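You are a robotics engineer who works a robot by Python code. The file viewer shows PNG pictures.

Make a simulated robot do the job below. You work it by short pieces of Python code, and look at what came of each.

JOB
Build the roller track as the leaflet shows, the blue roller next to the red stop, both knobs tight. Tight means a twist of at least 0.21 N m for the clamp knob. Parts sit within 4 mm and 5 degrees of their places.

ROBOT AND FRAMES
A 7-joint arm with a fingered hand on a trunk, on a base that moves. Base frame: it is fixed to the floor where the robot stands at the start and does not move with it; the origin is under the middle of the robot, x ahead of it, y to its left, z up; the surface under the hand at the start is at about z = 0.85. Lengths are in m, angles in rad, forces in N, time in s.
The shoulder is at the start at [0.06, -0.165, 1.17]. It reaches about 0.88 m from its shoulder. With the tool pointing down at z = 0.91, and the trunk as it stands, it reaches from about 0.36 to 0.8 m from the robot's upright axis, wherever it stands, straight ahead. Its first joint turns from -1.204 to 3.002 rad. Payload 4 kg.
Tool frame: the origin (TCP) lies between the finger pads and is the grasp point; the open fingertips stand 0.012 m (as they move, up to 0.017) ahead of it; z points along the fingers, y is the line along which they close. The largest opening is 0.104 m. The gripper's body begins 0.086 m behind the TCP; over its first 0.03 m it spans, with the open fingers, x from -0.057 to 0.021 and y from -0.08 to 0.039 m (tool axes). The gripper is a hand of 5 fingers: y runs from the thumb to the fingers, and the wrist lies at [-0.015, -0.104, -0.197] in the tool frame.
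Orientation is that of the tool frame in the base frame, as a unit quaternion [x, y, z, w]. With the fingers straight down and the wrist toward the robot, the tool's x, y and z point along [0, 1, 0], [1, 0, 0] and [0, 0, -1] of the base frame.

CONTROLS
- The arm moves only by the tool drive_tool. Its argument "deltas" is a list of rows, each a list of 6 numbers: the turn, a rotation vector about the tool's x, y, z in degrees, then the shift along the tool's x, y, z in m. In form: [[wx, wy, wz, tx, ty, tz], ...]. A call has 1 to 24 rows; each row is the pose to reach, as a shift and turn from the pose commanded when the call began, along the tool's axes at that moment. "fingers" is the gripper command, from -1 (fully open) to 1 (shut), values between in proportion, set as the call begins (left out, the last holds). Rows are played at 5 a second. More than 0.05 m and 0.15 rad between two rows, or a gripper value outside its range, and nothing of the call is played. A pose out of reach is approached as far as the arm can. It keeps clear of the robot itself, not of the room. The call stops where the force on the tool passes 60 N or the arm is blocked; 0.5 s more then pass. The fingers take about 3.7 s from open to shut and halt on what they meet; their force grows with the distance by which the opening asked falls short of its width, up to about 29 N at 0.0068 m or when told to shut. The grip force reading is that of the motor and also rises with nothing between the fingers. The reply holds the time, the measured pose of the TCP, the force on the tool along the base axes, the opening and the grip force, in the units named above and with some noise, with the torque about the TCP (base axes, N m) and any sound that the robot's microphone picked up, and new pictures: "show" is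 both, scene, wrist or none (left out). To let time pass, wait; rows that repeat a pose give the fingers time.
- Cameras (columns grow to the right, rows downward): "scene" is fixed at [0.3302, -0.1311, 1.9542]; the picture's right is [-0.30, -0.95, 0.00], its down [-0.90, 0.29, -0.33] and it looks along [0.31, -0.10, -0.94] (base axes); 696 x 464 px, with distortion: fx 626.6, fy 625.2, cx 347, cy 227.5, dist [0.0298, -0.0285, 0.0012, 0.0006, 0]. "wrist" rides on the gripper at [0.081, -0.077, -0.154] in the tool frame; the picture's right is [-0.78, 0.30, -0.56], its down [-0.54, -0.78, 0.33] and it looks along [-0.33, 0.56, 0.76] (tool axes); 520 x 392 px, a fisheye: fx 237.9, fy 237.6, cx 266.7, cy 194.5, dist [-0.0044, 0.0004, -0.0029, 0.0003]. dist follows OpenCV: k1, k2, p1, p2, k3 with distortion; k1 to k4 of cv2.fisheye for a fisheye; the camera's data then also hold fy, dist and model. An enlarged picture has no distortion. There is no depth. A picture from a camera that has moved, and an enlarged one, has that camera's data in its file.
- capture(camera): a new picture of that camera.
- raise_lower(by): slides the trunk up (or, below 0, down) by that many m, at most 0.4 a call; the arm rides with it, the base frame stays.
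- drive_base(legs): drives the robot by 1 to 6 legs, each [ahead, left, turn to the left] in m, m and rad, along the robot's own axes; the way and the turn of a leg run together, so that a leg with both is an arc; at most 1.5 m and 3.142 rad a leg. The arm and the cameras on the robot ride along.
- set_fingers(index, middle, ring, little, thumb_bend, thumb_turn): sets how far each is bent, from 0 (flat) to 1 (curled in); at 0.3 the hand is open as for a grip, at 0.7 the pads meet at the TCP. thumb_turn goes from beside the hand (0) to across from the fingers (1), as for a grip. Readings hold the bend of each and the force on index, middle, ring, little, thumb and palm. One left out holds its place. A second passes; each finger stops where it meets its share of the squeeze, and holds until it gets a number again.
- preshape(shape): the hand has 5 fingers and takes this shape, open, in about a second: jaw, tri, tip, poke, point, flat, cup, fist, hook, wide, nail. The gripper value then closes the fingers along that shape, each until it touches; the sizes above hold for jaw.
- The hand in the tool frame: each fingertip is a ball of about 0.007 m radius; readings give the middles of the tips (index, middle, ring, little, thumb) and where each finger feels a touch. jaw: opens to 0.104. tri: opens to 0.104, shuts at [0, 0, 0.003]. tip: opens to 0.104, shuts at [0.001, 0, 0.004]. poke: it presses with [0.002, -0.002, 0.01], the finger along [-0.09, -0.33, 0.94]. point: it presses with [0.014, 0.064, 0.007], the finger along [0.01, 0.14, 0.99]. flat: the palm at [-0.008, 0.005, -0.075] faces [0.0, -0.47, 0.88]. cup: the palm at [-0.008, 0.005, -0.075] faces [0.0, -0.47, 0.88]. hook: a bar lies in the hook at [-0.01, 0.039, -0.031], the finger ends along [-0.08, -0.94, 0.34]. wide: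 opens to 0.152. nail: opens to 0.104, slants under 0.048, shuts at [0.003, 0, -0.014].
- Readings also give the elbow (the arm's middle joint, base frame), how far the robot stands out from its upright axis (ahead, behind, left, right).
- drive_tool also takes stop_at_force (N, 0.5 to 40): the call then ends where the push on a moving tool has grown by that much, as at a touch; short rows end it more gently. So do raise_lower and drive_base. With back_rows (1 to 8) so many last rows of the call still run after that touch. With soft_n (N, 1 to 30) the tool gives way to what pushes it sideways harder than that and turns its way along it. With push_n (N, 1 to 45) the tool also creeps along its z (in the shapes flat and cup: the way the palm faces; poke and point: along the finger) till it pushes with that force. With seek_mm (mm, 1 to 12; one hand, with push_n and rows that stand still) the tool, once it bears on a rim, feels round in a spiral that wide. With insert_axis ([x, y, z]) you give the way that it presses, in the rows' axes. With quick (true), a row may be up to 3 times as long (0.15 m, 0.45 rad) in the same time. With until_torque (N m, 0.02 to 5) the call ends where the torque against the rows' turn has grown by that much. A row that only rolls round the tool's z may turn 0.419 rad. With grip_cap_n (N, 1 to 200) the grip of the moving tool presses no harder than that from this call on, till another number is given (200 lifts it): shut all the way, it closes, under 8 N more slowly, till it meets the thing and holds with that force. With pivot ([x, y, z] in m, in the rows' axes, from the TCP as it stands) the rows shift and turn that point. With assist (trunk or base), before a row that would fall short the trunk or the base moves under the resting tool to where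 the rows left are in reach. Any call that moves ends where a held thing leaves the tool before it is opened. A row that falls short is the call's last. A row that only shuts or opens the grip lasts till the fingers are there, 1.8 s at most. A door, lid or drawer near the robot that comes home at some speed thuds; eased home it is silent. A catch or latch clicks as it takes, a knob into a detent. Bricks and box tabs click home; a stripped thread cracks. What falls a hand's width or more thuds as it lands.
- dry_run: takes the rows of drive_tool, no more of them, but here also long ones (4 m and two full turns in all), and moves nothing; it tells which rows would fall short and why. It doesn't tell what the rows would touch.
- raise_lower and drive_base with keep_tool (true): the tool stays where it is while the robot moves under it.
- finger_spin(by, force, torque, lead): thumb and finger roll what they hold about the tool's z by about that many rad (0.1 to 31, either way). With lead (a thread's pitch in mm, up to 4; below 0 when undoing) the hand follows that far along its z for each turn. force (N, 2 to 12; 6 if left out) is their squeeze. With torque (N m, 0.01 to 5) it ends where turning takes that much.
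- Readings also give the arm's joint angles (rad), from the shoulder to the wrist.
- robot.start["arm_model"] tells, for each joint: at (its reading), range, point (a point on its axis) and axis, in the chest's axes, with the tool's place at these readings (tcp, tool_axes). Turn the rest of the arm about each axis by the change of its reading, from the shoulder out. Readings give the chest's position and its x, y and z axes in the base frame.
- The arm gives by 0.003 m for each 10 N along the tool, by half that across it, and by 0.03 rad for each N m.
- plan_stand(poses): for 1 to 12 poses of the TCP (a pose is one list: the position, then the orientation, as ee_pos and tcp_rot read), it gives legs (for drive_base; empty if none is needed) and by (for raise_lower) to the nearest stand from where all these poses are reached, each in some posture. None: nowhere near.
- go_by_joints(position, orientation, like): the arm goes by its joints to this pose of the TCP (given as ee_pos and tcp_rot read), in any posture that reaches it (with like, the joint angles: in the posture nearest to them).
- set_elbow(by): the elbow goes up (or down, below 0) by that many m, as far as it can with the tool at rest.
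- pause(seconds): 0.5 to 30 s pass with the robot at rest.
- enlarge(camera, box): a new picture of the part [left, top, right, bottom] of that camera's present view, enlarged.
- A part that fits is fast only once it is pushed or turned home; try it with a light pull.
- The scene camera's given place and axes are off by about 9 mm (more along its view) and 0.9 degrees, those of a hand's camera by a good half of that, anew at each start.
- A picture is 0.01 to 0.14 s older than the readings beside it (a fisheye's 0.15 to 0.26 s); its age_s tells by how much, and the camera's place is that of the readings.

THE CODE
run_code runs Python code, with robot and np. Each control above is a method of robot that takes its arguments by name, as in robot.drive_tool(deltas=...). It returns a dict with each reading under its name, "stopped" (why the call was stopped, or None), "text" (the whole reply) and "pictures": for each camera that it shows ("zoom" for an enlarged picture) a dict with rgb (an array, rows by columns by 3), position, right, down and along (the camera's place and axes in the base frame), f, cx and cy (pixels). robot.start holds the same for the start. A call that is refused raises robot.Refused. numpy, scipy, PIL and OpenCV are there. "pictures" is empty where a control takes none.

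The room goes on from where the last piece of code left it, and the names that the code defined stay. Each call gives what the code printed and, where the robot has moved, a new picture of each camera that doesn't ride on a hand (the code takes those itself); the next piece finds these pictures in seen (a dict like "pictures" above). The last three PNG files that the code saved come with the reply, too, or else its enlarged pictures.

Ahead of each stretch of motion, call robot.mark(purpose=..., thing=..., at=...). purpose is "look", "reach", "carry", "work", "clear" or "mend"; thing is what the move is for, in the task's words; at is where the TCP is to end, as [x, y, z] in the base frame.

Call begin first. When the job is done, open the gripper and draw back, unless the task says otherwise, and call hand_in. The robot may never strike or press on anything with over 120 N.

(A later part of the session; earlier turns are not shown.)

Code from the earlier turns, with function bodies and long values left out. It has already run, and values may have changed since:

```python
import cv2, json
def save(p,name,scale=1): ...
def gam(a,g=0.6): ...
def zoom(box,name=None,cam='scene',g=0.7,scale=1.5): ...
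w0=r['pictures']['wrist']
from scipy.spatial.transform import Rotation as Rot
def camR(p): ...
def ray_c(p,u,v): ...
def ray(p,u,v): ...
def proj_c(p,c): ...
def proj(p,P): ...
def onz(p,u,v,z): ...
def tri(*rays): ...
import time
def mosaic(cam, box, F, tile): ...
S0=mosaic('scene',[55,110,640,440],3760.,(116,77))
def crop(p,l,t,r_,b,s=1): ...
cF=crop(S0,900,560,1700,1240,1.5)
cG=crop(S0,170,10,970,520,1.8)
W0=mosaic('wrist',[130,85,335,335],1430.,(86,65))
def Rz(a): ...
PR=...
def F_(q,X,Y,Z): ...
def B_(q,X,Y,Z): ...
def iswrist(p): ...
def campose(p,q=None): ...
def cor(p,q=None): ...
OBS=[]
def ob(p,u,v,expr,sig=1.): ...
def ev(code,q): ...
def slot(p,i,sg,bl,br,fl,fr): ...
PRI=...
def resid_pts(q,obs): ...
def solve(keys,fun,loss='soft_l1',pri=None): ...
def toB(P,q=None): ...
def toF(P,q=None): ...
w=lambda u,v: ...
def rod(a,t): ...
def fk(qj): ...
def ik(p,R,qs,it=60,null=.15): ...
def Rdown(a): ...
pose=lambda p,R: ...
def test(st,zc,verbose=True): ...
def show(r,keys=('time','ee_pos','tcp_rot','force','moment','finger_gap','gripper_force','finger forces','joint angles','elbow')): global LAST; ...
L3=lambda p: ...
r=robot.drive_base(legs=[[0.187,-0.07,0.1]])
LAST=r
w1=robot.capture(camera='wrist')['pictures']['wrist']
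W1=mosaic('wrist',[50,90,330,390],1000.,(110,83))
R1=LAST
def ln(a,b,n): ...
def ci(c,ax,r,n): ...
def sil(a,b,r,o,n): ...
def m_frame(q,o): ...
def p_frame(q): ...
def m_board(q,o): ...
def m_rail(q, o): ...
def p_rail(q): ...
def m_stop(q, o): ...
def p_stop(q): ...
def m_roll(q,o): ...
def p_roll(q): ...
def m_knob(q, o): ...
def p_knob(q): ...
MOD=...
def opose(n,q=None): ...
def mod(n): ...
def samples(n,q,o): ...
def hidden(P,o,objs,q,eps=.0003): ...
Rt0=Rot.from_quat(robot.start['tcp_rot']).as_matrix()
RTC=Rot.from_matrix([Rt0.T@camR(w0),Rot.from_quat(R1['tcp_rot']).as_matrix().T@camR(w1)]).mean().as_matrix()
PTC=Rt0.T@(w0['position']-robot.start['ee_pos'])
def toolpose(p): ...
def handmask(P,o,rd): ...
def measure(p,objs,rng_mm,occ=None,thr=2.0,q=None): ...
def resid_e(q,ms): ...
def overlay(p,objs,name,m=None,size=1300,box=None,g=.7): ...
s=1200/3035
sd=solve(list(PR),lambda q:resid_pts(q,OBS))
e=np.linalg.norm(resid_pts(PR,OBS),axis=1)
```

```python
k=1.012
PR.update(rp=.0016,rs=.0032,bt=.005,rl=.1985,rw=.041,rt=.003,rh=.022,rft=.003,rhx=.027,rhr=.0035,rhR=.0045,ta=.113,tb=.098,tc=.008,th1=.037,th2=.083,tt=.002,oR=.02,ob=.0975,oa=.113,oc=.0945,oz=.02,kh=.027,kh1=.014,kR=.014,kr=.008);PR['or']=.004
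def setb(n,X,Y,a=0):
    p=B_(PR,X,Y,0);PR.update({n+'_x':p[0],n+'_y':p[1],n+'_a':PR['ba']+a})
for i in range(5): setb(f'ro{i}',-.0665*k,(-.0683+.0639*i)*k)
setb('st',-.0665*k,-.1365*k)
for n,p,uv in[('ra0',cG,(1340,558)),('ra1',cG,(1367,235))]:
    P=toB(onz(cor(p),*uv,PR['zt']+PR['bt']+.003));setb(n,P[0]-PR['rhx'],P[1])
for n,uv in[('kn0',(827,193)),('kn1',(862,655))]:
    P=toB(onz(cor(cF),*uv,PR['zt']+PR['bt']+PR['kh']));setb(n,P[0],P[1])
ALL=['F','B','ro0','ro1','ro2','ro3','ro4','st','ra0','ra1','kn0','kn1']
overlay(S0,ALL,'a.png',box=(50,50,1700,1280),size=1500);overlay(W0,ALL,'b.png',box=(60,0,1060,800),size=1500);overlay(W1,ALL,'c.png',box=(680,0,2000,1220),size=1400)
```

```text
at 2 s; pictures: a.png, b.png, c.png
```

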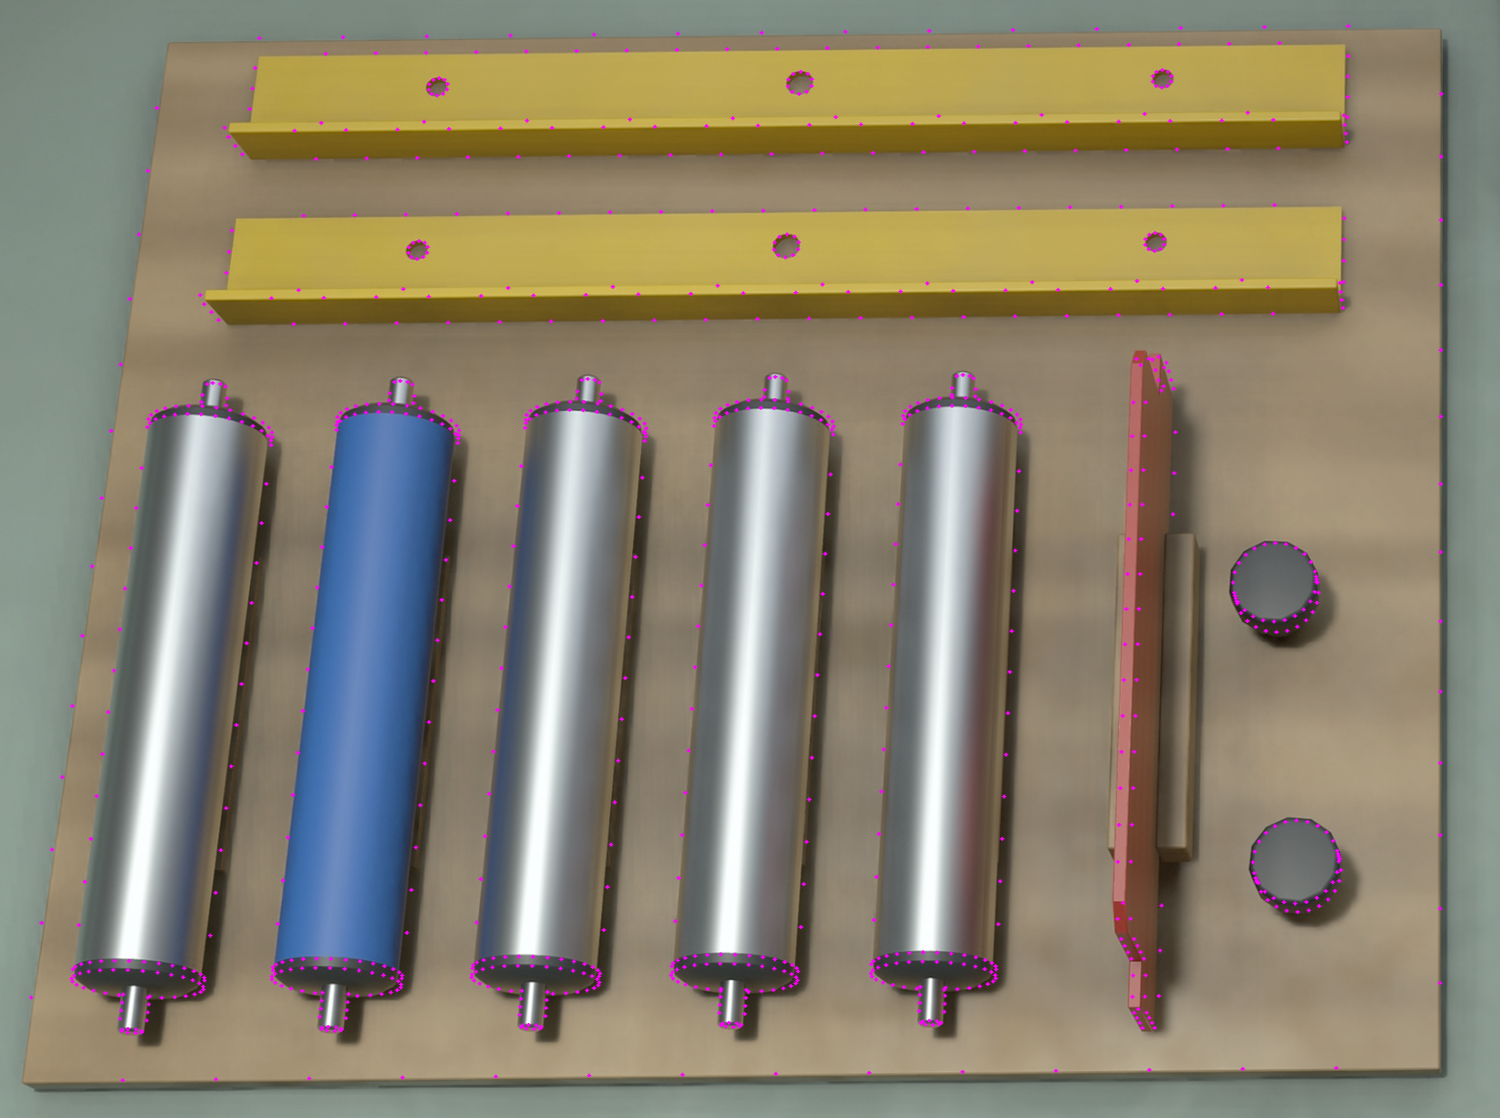

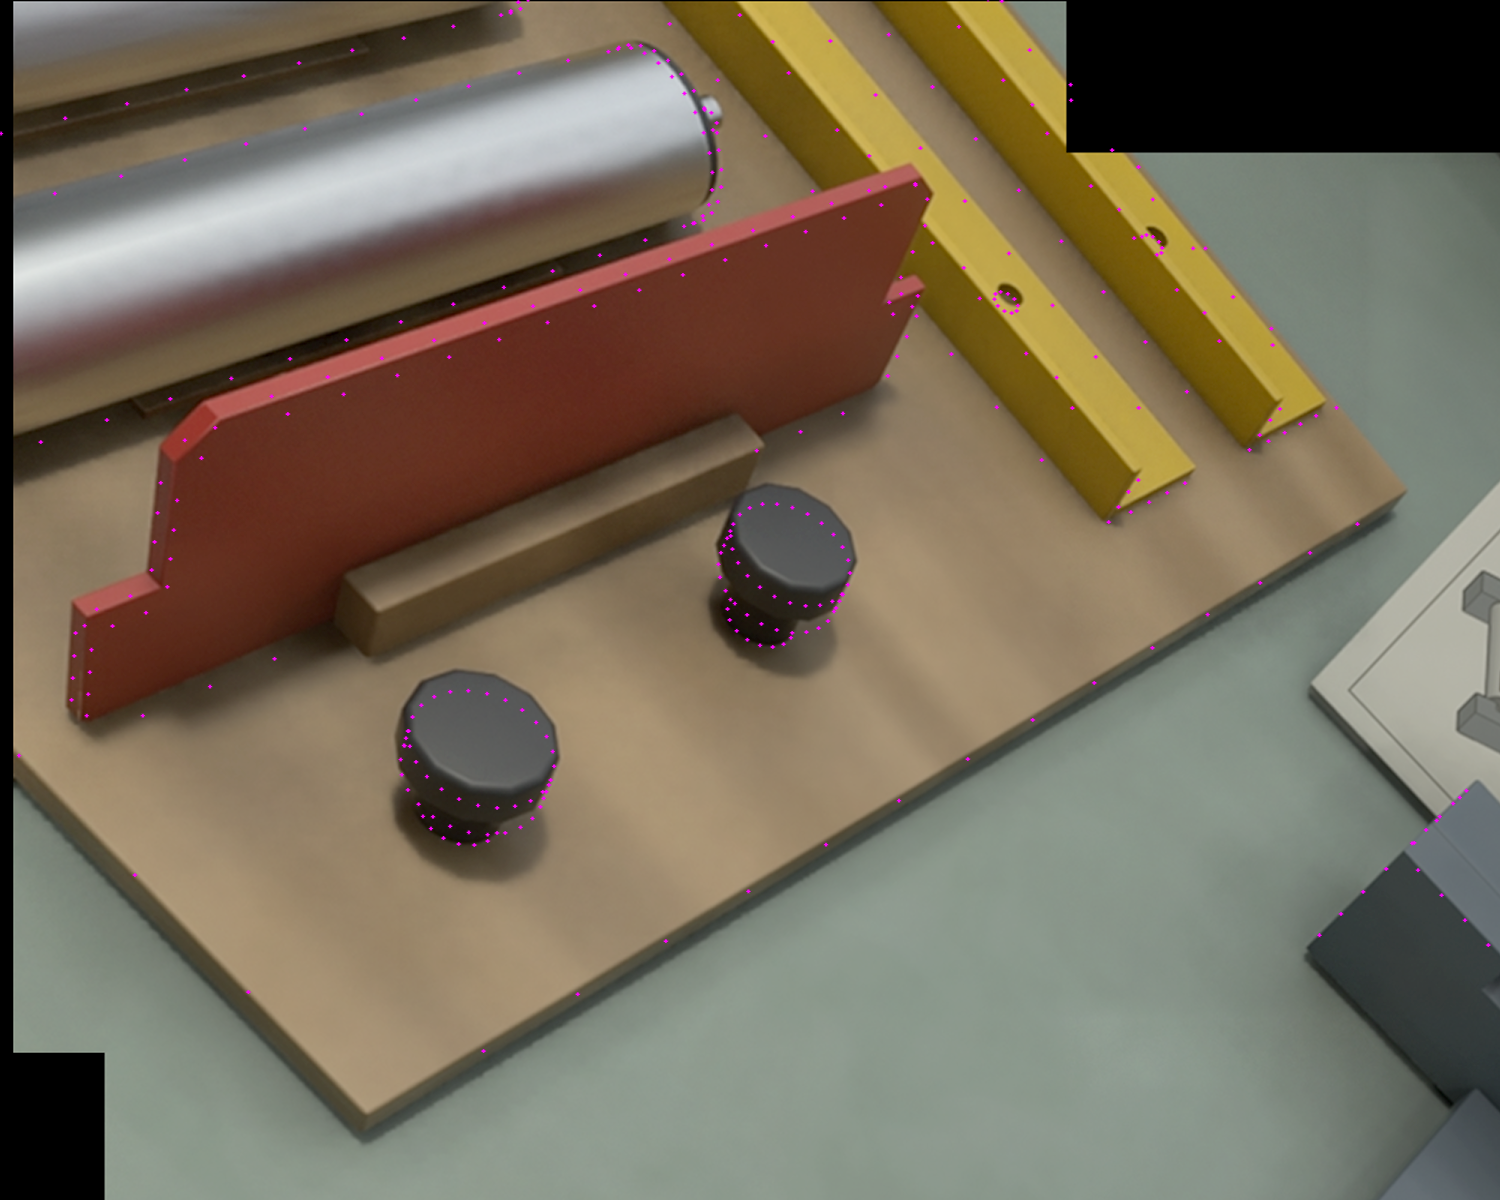

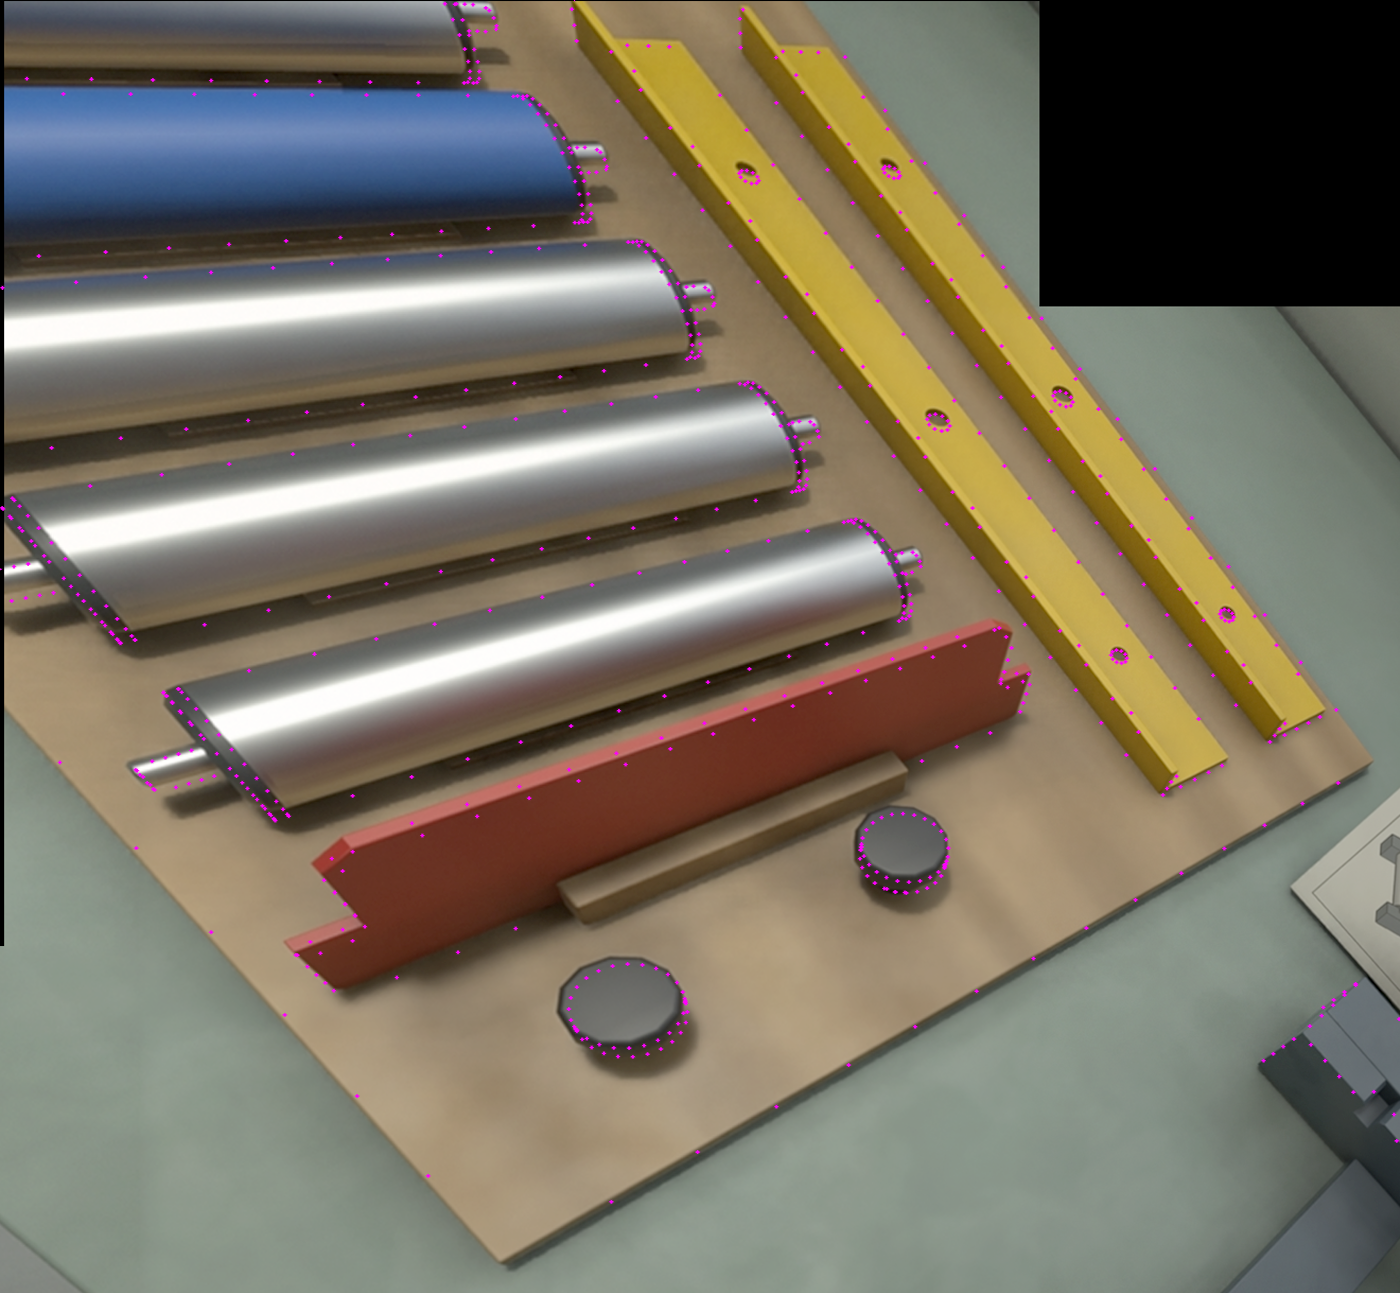

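```python
OBS=[o for o in OBS if not (iswrist(o[0]) and o[3].startswith('B(')) and not o[3].startswith('P(')]
for k in [n+c for n in('k1','k2','h1','h2','r1','r2') for c in 'xyz']: PR.pop(k)
oS=cor(S0)['position'];kk=(oS[2]-PR['zt']-.009)/(oS[2]-PR['zt']-.005);PR['bt']=.009
for n in ALL[2:]:
    PR[n+'_x']=oS[0]+(PR[n+'_x']-oS[0])*kk;PR[n+'_y']=oS[1]+(PR[n+'_y']-oS[1])*kk
solve(['bx','by','ba','bw','bl'],lambda q:resid_pts(q,OBS))
PR.update(oR=.0192,oz=.0192,kR=.0145,rw=.040,rl=.1972,rft=.0035)
VIEWS=[(S0,ALL),(W0,ALL),(W1,ALL)]
def addview(p,name,sr=.001,st=.0004):
    p['view']=name
    for i in range(6): PR[f'{name}_{i}']=0.;PRI[f'{name}_{i}']=(0,sr if i<3 else st)
addview(W0,'v0',.002,.002);addview(W1,'v1')
def solve2(keys,ms,extra=None,iters=6,cs=2.):
    # Gauss-Newton with Cauchy weights; each block is re-evaluated only for the keys it uses
    class Tr(dict):
        def __getitem__(s,k): s.used.add(k);return dict.__getitem__(s,k)
    blocks=[(lambda q,p=p,n=n,v=v:resid_e(q,[(p,{n:v})])) for p,m in ms for n,v in m.items()]+([lambda q:np.ravel(extra(q))] if extra else [])
    ki={k:i for i,k in enumerate(keys)};dep=[]
    for b in blocks:
        t=Tr(PR);t.used=set();b(t);dep.append([k for k in keys if k in t.used])
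    for it in range(iters):
        A=np.eye(len(keys))*1e2;g=np.zeros(len(keys));rs=[]
        for b,d in zip(blocks,dep):
            r0=b(PR);rs.append(r0)
            if not d: continue
            J=np.zeros((len(r0),len(d)));q=dict(PR)
            for j,k in enumerate(d): q[k]+=1e-6;J[:,j]=(b(q)-r0)/1e-6;q[k]=PR[k]
            w=1/(1+(r0/cs)**2);ii=[ki[k] for k in d];A[np.ix_(ii,ii)]+=J.T@(J*w[:,None]);g[ii]+=J.T@(w*r0)
        for k,(m,s) in PRI.items():
            if k in ki: A[ki[k],ki[k]]+=1/s**2;g[ki[k]]+=(PR[k]-m)/s**2
        dx=-np.linalg.solve(A,g)
        for k in keys: PR[k]=float(PR[k]+dx[ki[k]])
        if abs(dx).max()<2e-5: break
    r=np.concatenate(rs)
    return dict(zip(keys,np.sqrt(np.diag(np.linalg.inv(A))))),(len(r),round(float(np.median(abs(r))),2),round(float((abs(r)<2).mean()),2))
t=time.time()
for rg in(2,1.5,1,.8):
    MS=[(p,measure(p,objs,rg)) for p,objs in VIEWS]
    sd,st=solve2(list(PR),MS,lambda q:resid_pts(q,OBS),iters=3);print(rg,st,time.time()-t)
def pp(keys=None): print(', '.join(f'{k}={PR[k]:.4f}'+(f'±{sd[k]:.4f}' if sd.get(k,0)>.0006 else '') for k in (keys or PR)))
pp()
overlay(W1,ALL,'c.png',MS[2][1],box=(680,0,2500,2150),size=1500)
```

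```text
2 (2832, 0.54, 0.82) 1.983832597732544
1.5 (2852, 0.42, 0.89) 3.331779718399048
1 (2846, 0.38, 0.93) 4.582961797714233
0.8 (2825, 0.38, 0.95) 5.939147472381592
zt=0.8520±0.0062, fx=0.6035±0.0035, fy=-0.4877±0.0037, fa=-0.2323±0.0039, L=0.2014±0.0016, wi=0.1009±0.0008, wm=0.1153±0.0009, wo=0.1407±0.0011, H=0.0536, a=0.1311±0.0011, wp=0.1281±0.0010, hp=0.0164, hs=0.0123, s1=0.1562±0.0013, pit=0.0686, sw=0.0065, sb=0.0044, sd=0.0139, ss=-0.1766±0.0014, ssw=0.0047, ssb=0.0026, ssd=0.0371, bx=0.8074±0.0041, by=0.0041±0.0033, ba=-0.3029±0.0040, bw=0.1913±0.0016, bl=0.2317±0.0019, bt=0.0069, sc0=0.0049, sc1=-0.0047±0.0013, sc2=0.0047±0.0037, sc3=-0.0004±0.0027, sc4=0.0003±0.0027, sc5=-0.0084±0.0060, wc0=-0.0026±0.0023, wc1=0.0015±0.0016, wc2=-0.0019±0.0031, wc3=-0.0003±0.0026, wc4=-0.0002±0.0026, wc5=0.0028±0.0044, rp=0.0014, rs=0.0030, rl=0.1967±0.0016, rw=0.0394, rt=0.0043, rh=0.0213, rft=0.0035, rhx=0.0262, rhr=0.0035, rhR=0.0046, ta=0.1128±0.0009, tb=0.0977±0.0008, tc=0.0079, th1=0.0376, th2=0.0827±0.0007, tt=0.0020, oR=0.0191, ob=0.0969±0.0008, oa=0.1138±0.0009, oc=0.0939±0.0008, oz=0.0192, kh=0.0307, kh1=0.0186, kR=0.0148, kr=0.0088, or=0.0039, ro0_x=0.7244±0.0037, ro0_y=-0.0413±0.0030, ro0_a=-0.3024±0.0040, ro1_x=0.7437±0.0038, ro1_y=0.0203±0.0032, ro1_a=-0.3028±0.0040, ro2_x=0.7630±0.0040, ro2_y=0.0819±0.0035, ro2_a=-0.3026±0.0040, ro3_x=0.7823±0.0041, ro3_y=0.1435±0.0039, ro3_a=-0.3023±0.0040, ro4_x=0.8016±0.0043, ro4_y=0.2051±0.0042, ro4_a=-0.3026±0.0040, st_x=0.7042±0.0036, st_y=-0.1062±0.0028, st_a=-0.3020±0.0040, ra0_x=0.8825±0.0045, ra0_y=-0.0194±0.0033, ra0_a=-0.3026±0.0040, ra1_x=0.9442±0.0049, ra1_y=-0.0393±0.0034, ra1_a=-0.3026±0.0040, kn0_x=0.7233±0.0037, kn0_y=-0.1552±0.0028, kn0_a=-0.3604±0.1000, kn1_x=0.6288±0.0033, kn1_y=-0.1348±0.0027, kn1_a=-0.3047±0.1000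, v0_0=-0.0003±0.0009, v0_1=0.0017±0.0009, v0_2=0.0009±0.0009, v0_3=0.0015±0.0016, v0_4=-0.0013±0.0009, v0_5=0.0002, v1_0=-0.0000±0.0009, v1_1=-0.0004±0.0009, v1_2=-0.0002±0.0009, v1_3=-0.0001, v1_4=0.0000, v1_5=-0.0000
at 2 s; pictures: c.png
```

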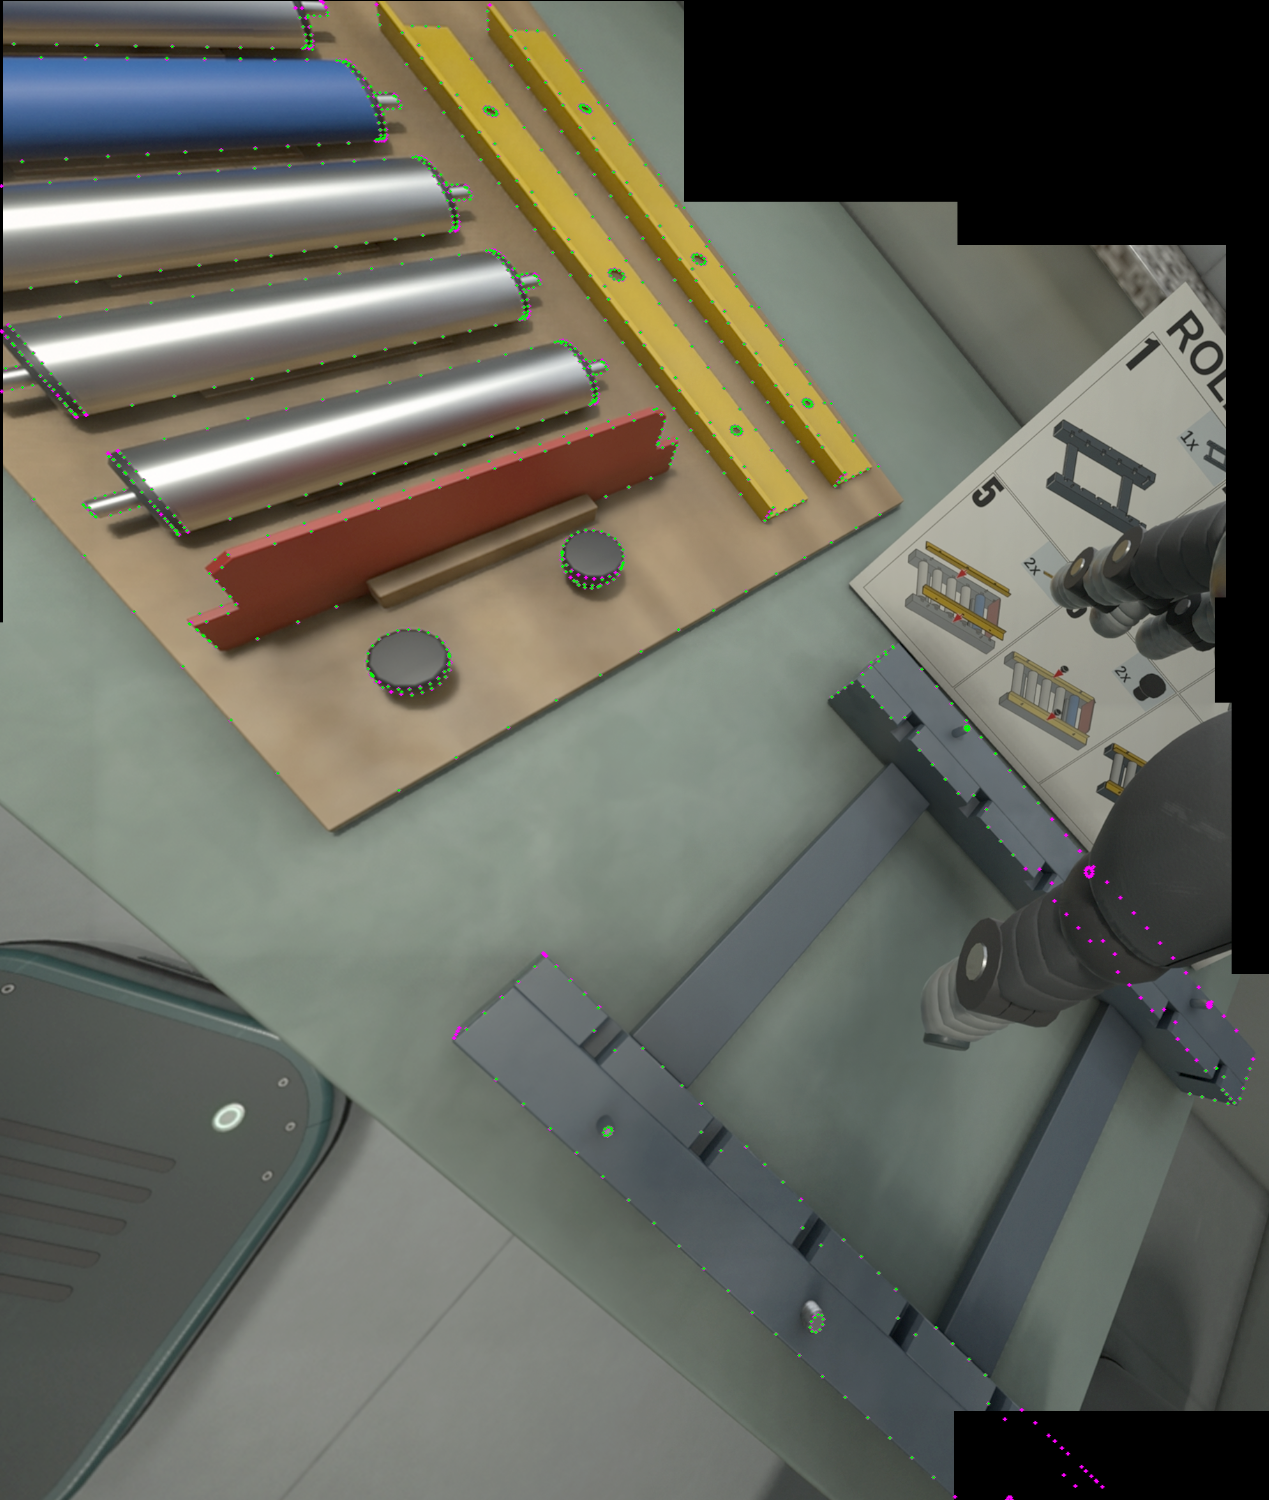

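```python
from scipy.spatial.transform import Slerp
def cur():
    return np.array(LAST['ee_pos'],float),Rot.from_quat(LAST['tcp_rot']).as_matrix()
def path(p0,R0_,pts,R1_,step=.04,rstep=.12,blend=.05,rspan=(0,1),nmin=2,rv=None,ease=.25):
    # polyline with rounded corners, eased at both ends; the turn is spread over rspan of the way
    W=[np.array(p0)]+[np.array(p,float) for p in pts];D=[W[0]]
    for i in range(1,len(W)-1):
        a,b,c=W[i-1:i+2];la=np.linalg.norm(b-a);lc=np.linalg.norm(c-b)
        A=b+(a-b)/la*min(blend,la/2);C=b+(c-b)/lc*min(blend,lc/2)
        D+=[(1-t)**2*A+2*t*(1-t)*b+t*t*C for t in np.linspace(0,1,12)]
    D=np.array(D+[W[-1]]);S=np.r_[0,np.cumsum(np.linalg.norm(np.diff(D,axis=0),axis=1))];Ltot=max(S[-1],1e-9)
    if rv is None: rv=Rot.from_matrix(R1_@R0_.T).as_rotvec()
    u=np.linspace(0,1,400);P=np.stack([np.interp(u*Ltot,S,D[:,k]) for k in range(3)],1)
    f=np.clip((u-rspan[0])/(rspan[1]-rspan[0]),0,1)
    if rspan!=(0,1): f=.5*f+.5*f*f*(3-2*f)
    cost=np.r_[0,np.cumsum(np.maximum(np.diff(u)*Ltot/step,np.diff(f)*np.linalg.norm(rv)/rstep))]
    n=max(nmin,int(np.ceil(cost[-1]/(1-ease))));t=np.arange(1,n+1)/n;e=max(ease,1e-6)
    s=np.where(t<e,t*t/(2*e),np.where(t>1-e,1-e-(1-t)**2/(2*e),t-e/2))/(1-e)
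    uu=np.interp(s*cost[-1],cost,u)
    return [(np.array([np.interp(x,u,P[:,k]) for k in range(3)]),Rot.from_rotvec(rv*np.interp(x,u,f)).as_matrix()@R0_) for x in uu]
def rows(ps,p0,R0_): return [[float(x) for x in np.r_[np.degrees(Rot.from_matrix(R0_.T@R).as_rotvec()),R0_.T@(p-p0)]] for p,R in ps]
CMD=None
def go(pts,R=None,dry=False,pk={},**kw):
    global CMD
    p0,R0_=CMD or cur();R=R0_ if R is None else R
    ps=path(p0,R0_,pts,R,**pk);rw=rows(ps,p0,R0_)
    if dry: print(len(rw),'rows',robot.dry_run(deltas=rw)['text']);return
    r=show(robot.drive_tool(deltas=rw,**kw));p,Rm=cur()
    print('  rows',len(rw),'off mm',np.round((p-ps[-1][0])*1e3,1),'mrad',np.round(Rot.from_matrix(Rm@R.T).as_rotvec()*1e3,1))
    CMD=ps[-1] if r['stopped'] is None and not any(k in kw for k in('push_n','soft_n')) and np.linalg.norm(p-ps[-1][0])<.005 else None
    return r
G=lambda w: float(np.clip(1-w/.052,-1,1))
UP=np.array([0,0,1.])
Ro,to=opose('ro0');Rg=Rdown(PR['ro0_a']+np.pi/2);pg=to-Ro[:,0]*.003
go([pg+UP*.19,pg+UP*.07],Rg,dry=True,pk=dict(blend=.1))
```

```text
14 rows every row is in reach
fingertips at the last pose, as now bent (base frame): [[0.732, 0.019, 0.946], [0.748, 0.015, 0.945], [0.765, 0.01, 0.949], [0.778, 0.003, 0.968], [0.703, -0.095, 0.947]]
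at 2 s; pictures: scene
```

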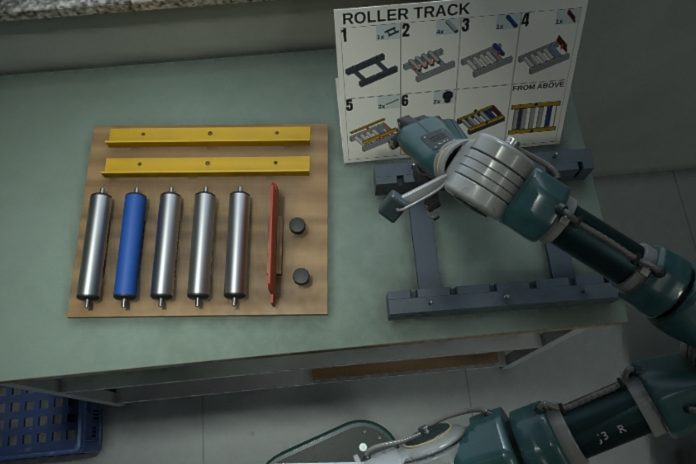

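```python
robot.mark(purpose='reach',thing='grey roller',at=L3(pg))
r=go([pg+UP*.19,pg+UP*.07],Rg,pk=dict(blend=.1),fingers=G(.049));print(r['fingertips'],r['chest position'])
w2=robot.capture(camera='wrist')['pictures']['wrist']; save(gam(w2,.7),'a.png',2)
```

```text
stopped: None | time: 5.8 | ee_pos: [0.7207, -0.0366, 0.9501] | tcp_rot: [0.152, 0.988, -0.001, -0.002] | force: [0.0, 0.1, -0.1] | moment: [-0.03, -0.01, -0.01] | finger_gap: 0.0495 | gripper_force: 0.1 | finger forces: [0.0, 0.0, 0.0, 0.0, 0.1, 0.0] | joint angles: [-1.155, 2.475, 0.942, 1.792, 2.054, -0.539, -0.351] | elbow: [0.5423, -0.39, 1.2722]
  + ["joints allow a turn about the tool's z of: [0.175, -0.349]"]
  rows 14 off mm [-0.9  3.8  2.1] mrad [-1.4  4.3 -2.9]
[[0.0059, 0.0307, 0.0041], [-0.0105, 0.0325, 0.0041], [-0.0272, 0.0324, -0.0002], [-0.0434, 0.0341, -0.0119], [-0.0001, -0.0328, 0.0032]] [0.1911, -0.0626, 1.1702]
at 6 s; pictures: scene, a.png
```

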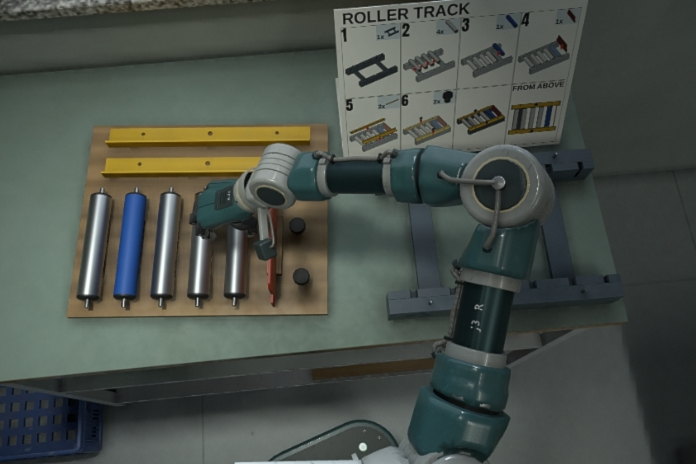

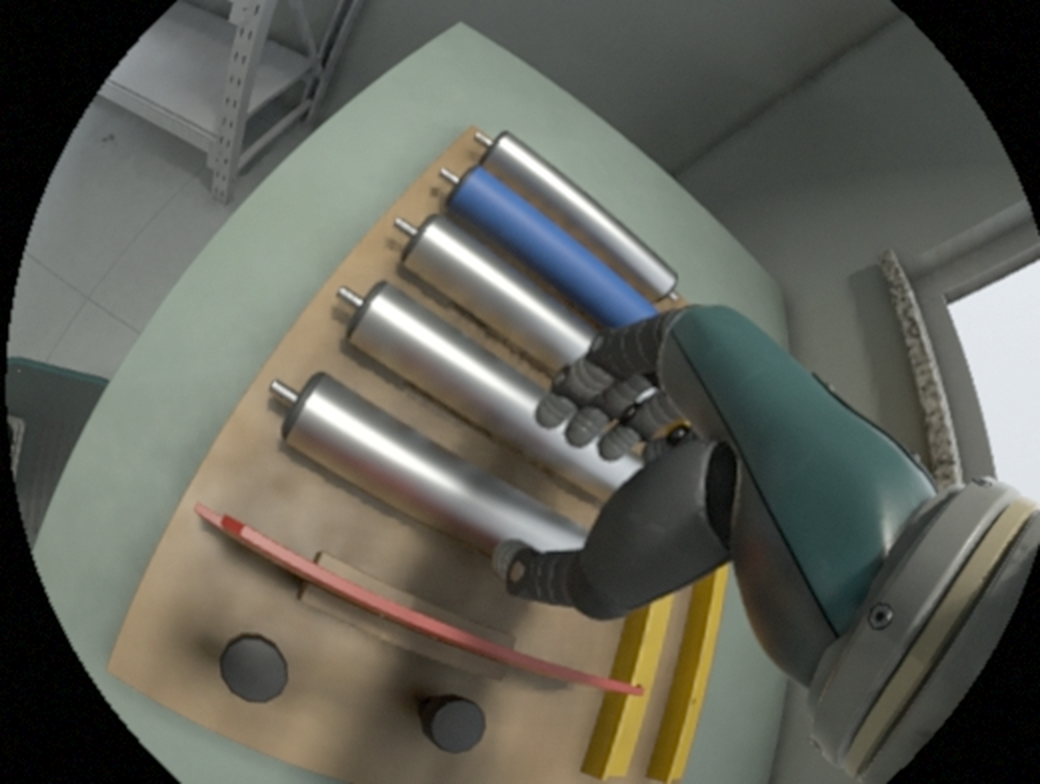

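```python
def wview(name,box=(70,70,350,380),tile=(130,98),F=900.):
    p=mosaic('wrist',list(box),F,tile);p['rd']=LAST;addview(p,name);return p
def align(p,objs,rgs=(5,3,1.5),occ=None):
    v=p['view'];keys=[f'{v}_{i}' for i in range(6)];old={k:PRI[k] for k in keys}
    for i,k in enumerate(keys): PRI[k]=(0,.01 if i<3 else .005)
    for rg in rgs: s_,st=solve2(keys,[(p,measure(p,objs,rg,occ))],cs=max(2,rg*2))
    PRI.update(old);print('align',st,np.round([PR[k]*1e3 for k in keys],1))
W2=wview('v2');print(W2['rgb'].shape)
align(W2,ALL,(6,5,3,2,1))
VIEWS.append((W2,ALL))
def refit(rgs=(1,.8),skip=()):
    global MS,sd
    for rg in rgs:
        MS=[(p,measure(p,objs,rg)) for p,objs in VIEWS]
        sd,st=solve2([k for k in PR if k not in('kn0_a','kn1_a')+tuple(skip)],MS,lambda q:resid_pts(q,OBS),iters=4);print(rg,st)
MS=[(p,measure(p,objs,1)) for p,objs in VIEWS]
sd,st=solve2([k for k in PR if k not in('kn0_a','kn1_a')],MS,lambda q:resid_pts(q,OBS),iters=6);refit((.8,));pp()
overlay(W2,ALL,'a.png',MS[-1][1])
go([pg],Rg,dry=True)
```

```text
(2788, 2357, 3)
align (475, 0.51, 0.93) [-2.8  2.2  1.4  0.4 -3.1 -2.2]
0.8 (3308, 0.4, 0.95)
zt=0.8597±0.0037, fx=0.5993±0.0016, fy=-0.4822±0.0012, fa=-0.2326±0.0039, L=0.1994, wi=0.0999, wm=0.1141, wo=0.1392, H=0.0531, a=0.1297, wp=0.1267, hp=0.0162, hs=0.0123, s1=0.1546, pit=0.0679, sw=0.0065, sb=0.0044, sd=0.0137, ss=-0.1748, ssw=0.0047, ssb=0.0025, ssd=0.0367, bx=0.8013±0.0011, by=0.0044±0.0015, ba=-0.3033±0.0039, bw=0.1893, bl=0.2293, bt=0.0068, sc0=0.0045, sc1=-0.0045±0.0013, sc2=0.0050±0.0037, sc3=-0.0019±0.0008, sc4=0.0027±0.0013, sc5=-0.0055±0.0036, wc0=-0.0034±0.0022, wc1=0.0002±0.0014, wc2=-0.0022±0.0030, wc3=-0.0019±0.0019, wc4=-0.0005±0.0013, wc5=-0.0023±0.0027, rp=0.0014, rs=0.0029, rl=0.1947, rw=0.0390, rt=0.0042, rh=0.0211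, rft=0.0035, rhx=0.0259, rhr=0.0035, rhR=0.0046, ta=0.1116, tb=0.0966, tc=0.0078, th1=0.0374, th2=0.0820, tt=0.0019, oR=0.0189, ob=0.0958, oa=0.1125, oc=0.0929, oz=0.0192, kh=0.0305, kh1=0.0183, kR=0.0146, kr=0.0088, or=0.0039, ro0_x=0.7191±0.0009, ro0_y=-0.0405±0.0011, ro0_a=-0.3031±0.0039, ro1_x=0.7382±0.0010, ro1_y=0.0204±0.0012, ro1_a=-0.3033±0.0039, ro2_x=0.7573±0.0012, ro2_y=0.0814±0.0014, ro2_a=-0.3033±0.0039, ro3_x=0.7764±0.0014, ro3_y=0.1423±0.0015, ro3_a=-0.3029±0.0039, ro4_x=0.7954±0.0016, ro4_y=0.2033±0.0016, ro4_a=-0.3032±0.0039, st_x=0.6990±0.0008, st_y=-0.1048±0.0011, st_a=-0.3031±0.0039, ra0_x=0.8755±0.0012, ra0_y=-0.0189±0.0017, ra0_a=-0.3029±0.0039, ra1_x=0.9366±0.0014, ra1_y=-0.0386±0.0019, ra1_a=-0.3029±0.0039, kn0_x=0.7180±0.0009, kn0_y=-0.1533±0.0011, kn0_a=-0.3604, kn1_x=0.6245±0.0007, kn1_y=-0.1329±0.0008, kn1_a=-0.3047, v0_0=-0.0006±0.0008, v0_1=0.0007±0.0007, v0_2=0.0002±0.0007, v0_3=0.0031±0.0007, v0_4=-0.0017±0.0009, v0_5=0.0005, v1_0=-0.0002±0.0007, v1_1=-0.0012±0.0007, v1_2=-0.0009±0.0007, v1_3=-0.0001, v1_4=0.0001, v1_5=0.0001, v2_0=-0.0010±0.0007, v2_1=0.0007±0.0007, v2_2=0.0008±0.0007, v2_3=-0.0000, v2_4=-0.0000, v2_5=-0.0001
3 rows would fall short: row 3 (row 3: joint 1, 2 at its end (1 is at the shoulder); short by 0.019 m and 0.0 rad; another posture of the arm reaches the last pose; with assist the robot looks for a place from which the rows are in reach)
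fingertips at the last pose, as now bent (base frame): [[0.724, -0.007, 0.875], [0.74, -0.011, 0.875], [0.756, -0.016, 0.879], [0.772, -0.019, 0.891], [0.711, -0.07, 0.876]]
at 6 s; pictures: scene, a.png
```

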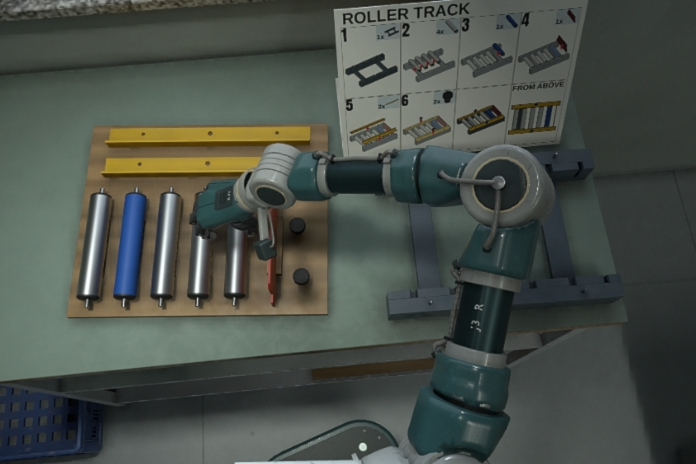

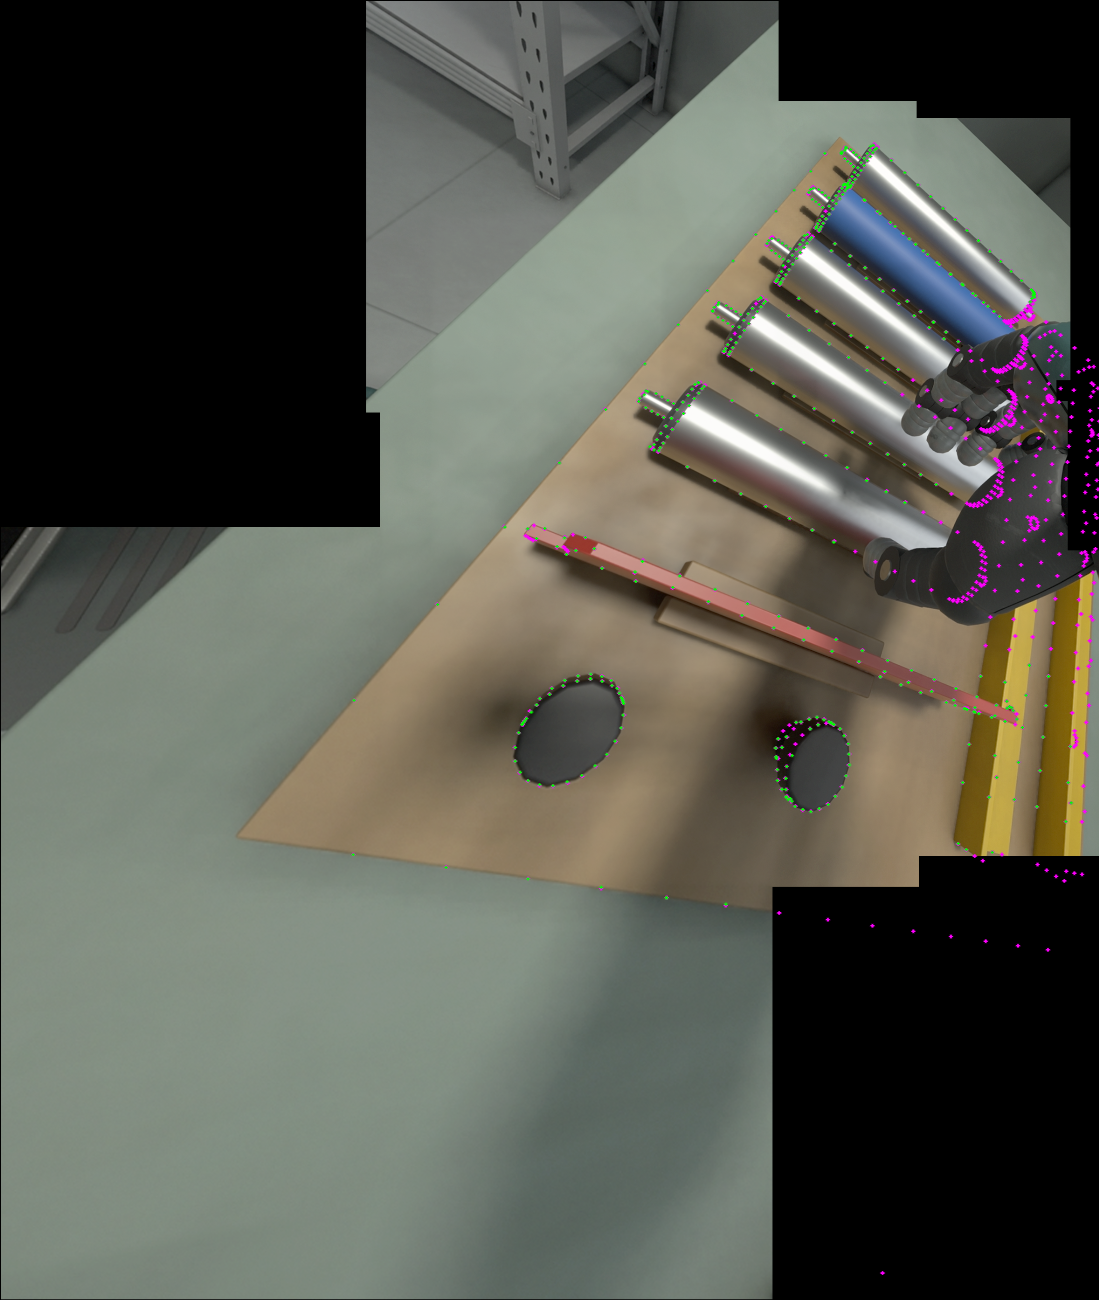

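```python
def tipsoverlay(p,name,half=330,size=1200,c0=(0,0,-.005),objs=()):
    Rt,tt_=toolpose(p);pn={k:v for k,v in p.items() if k not in('view','fl')};c=cor(pn);u,v=proj(c,Rt@np.array(c0)+tt_)[0]
    pc=crop(pn,u-half,v-half,u+half,v+half,size/2/half);c=cor(pc);im=gam(pc,.55).copy()
    for t in p['rd']['fingertips']:
        P=Rt@t+tt_;d=P-c['position'];d/=np.linalg.norm(d);e1=np.cross(d,[0,0,1]);e1/=np.linalg.norm(e1);e2=np.cross(d,e1)
        for a in np.linspace(0,6.28,24):
            u,v=proj(c,P+.007*(np.cos(a)*e1+np.sin(a)*e2))[0];cv2.circle(im,(int(u),int(v)),1,(255,0,0),-1)
    save(im,name)
tipsoverlay(W2,'a.png',half=260);print(toolpose(W2),LAST['ee_pos'])
tipsoverlay(W1,'b.png',half=420)
```

```text
(array([[-0.9522,  0.3053, -0.0012],
       [ 0.3053,  0.9522, -0.0014],
       [ 0.0008, -0.0017, -1.    ]]), array([ 0.7216, -0.0358,  0.9495])) [0.7207, -0.0366, 0.9501]
at 6 s; pictures: a.png, b.png
```

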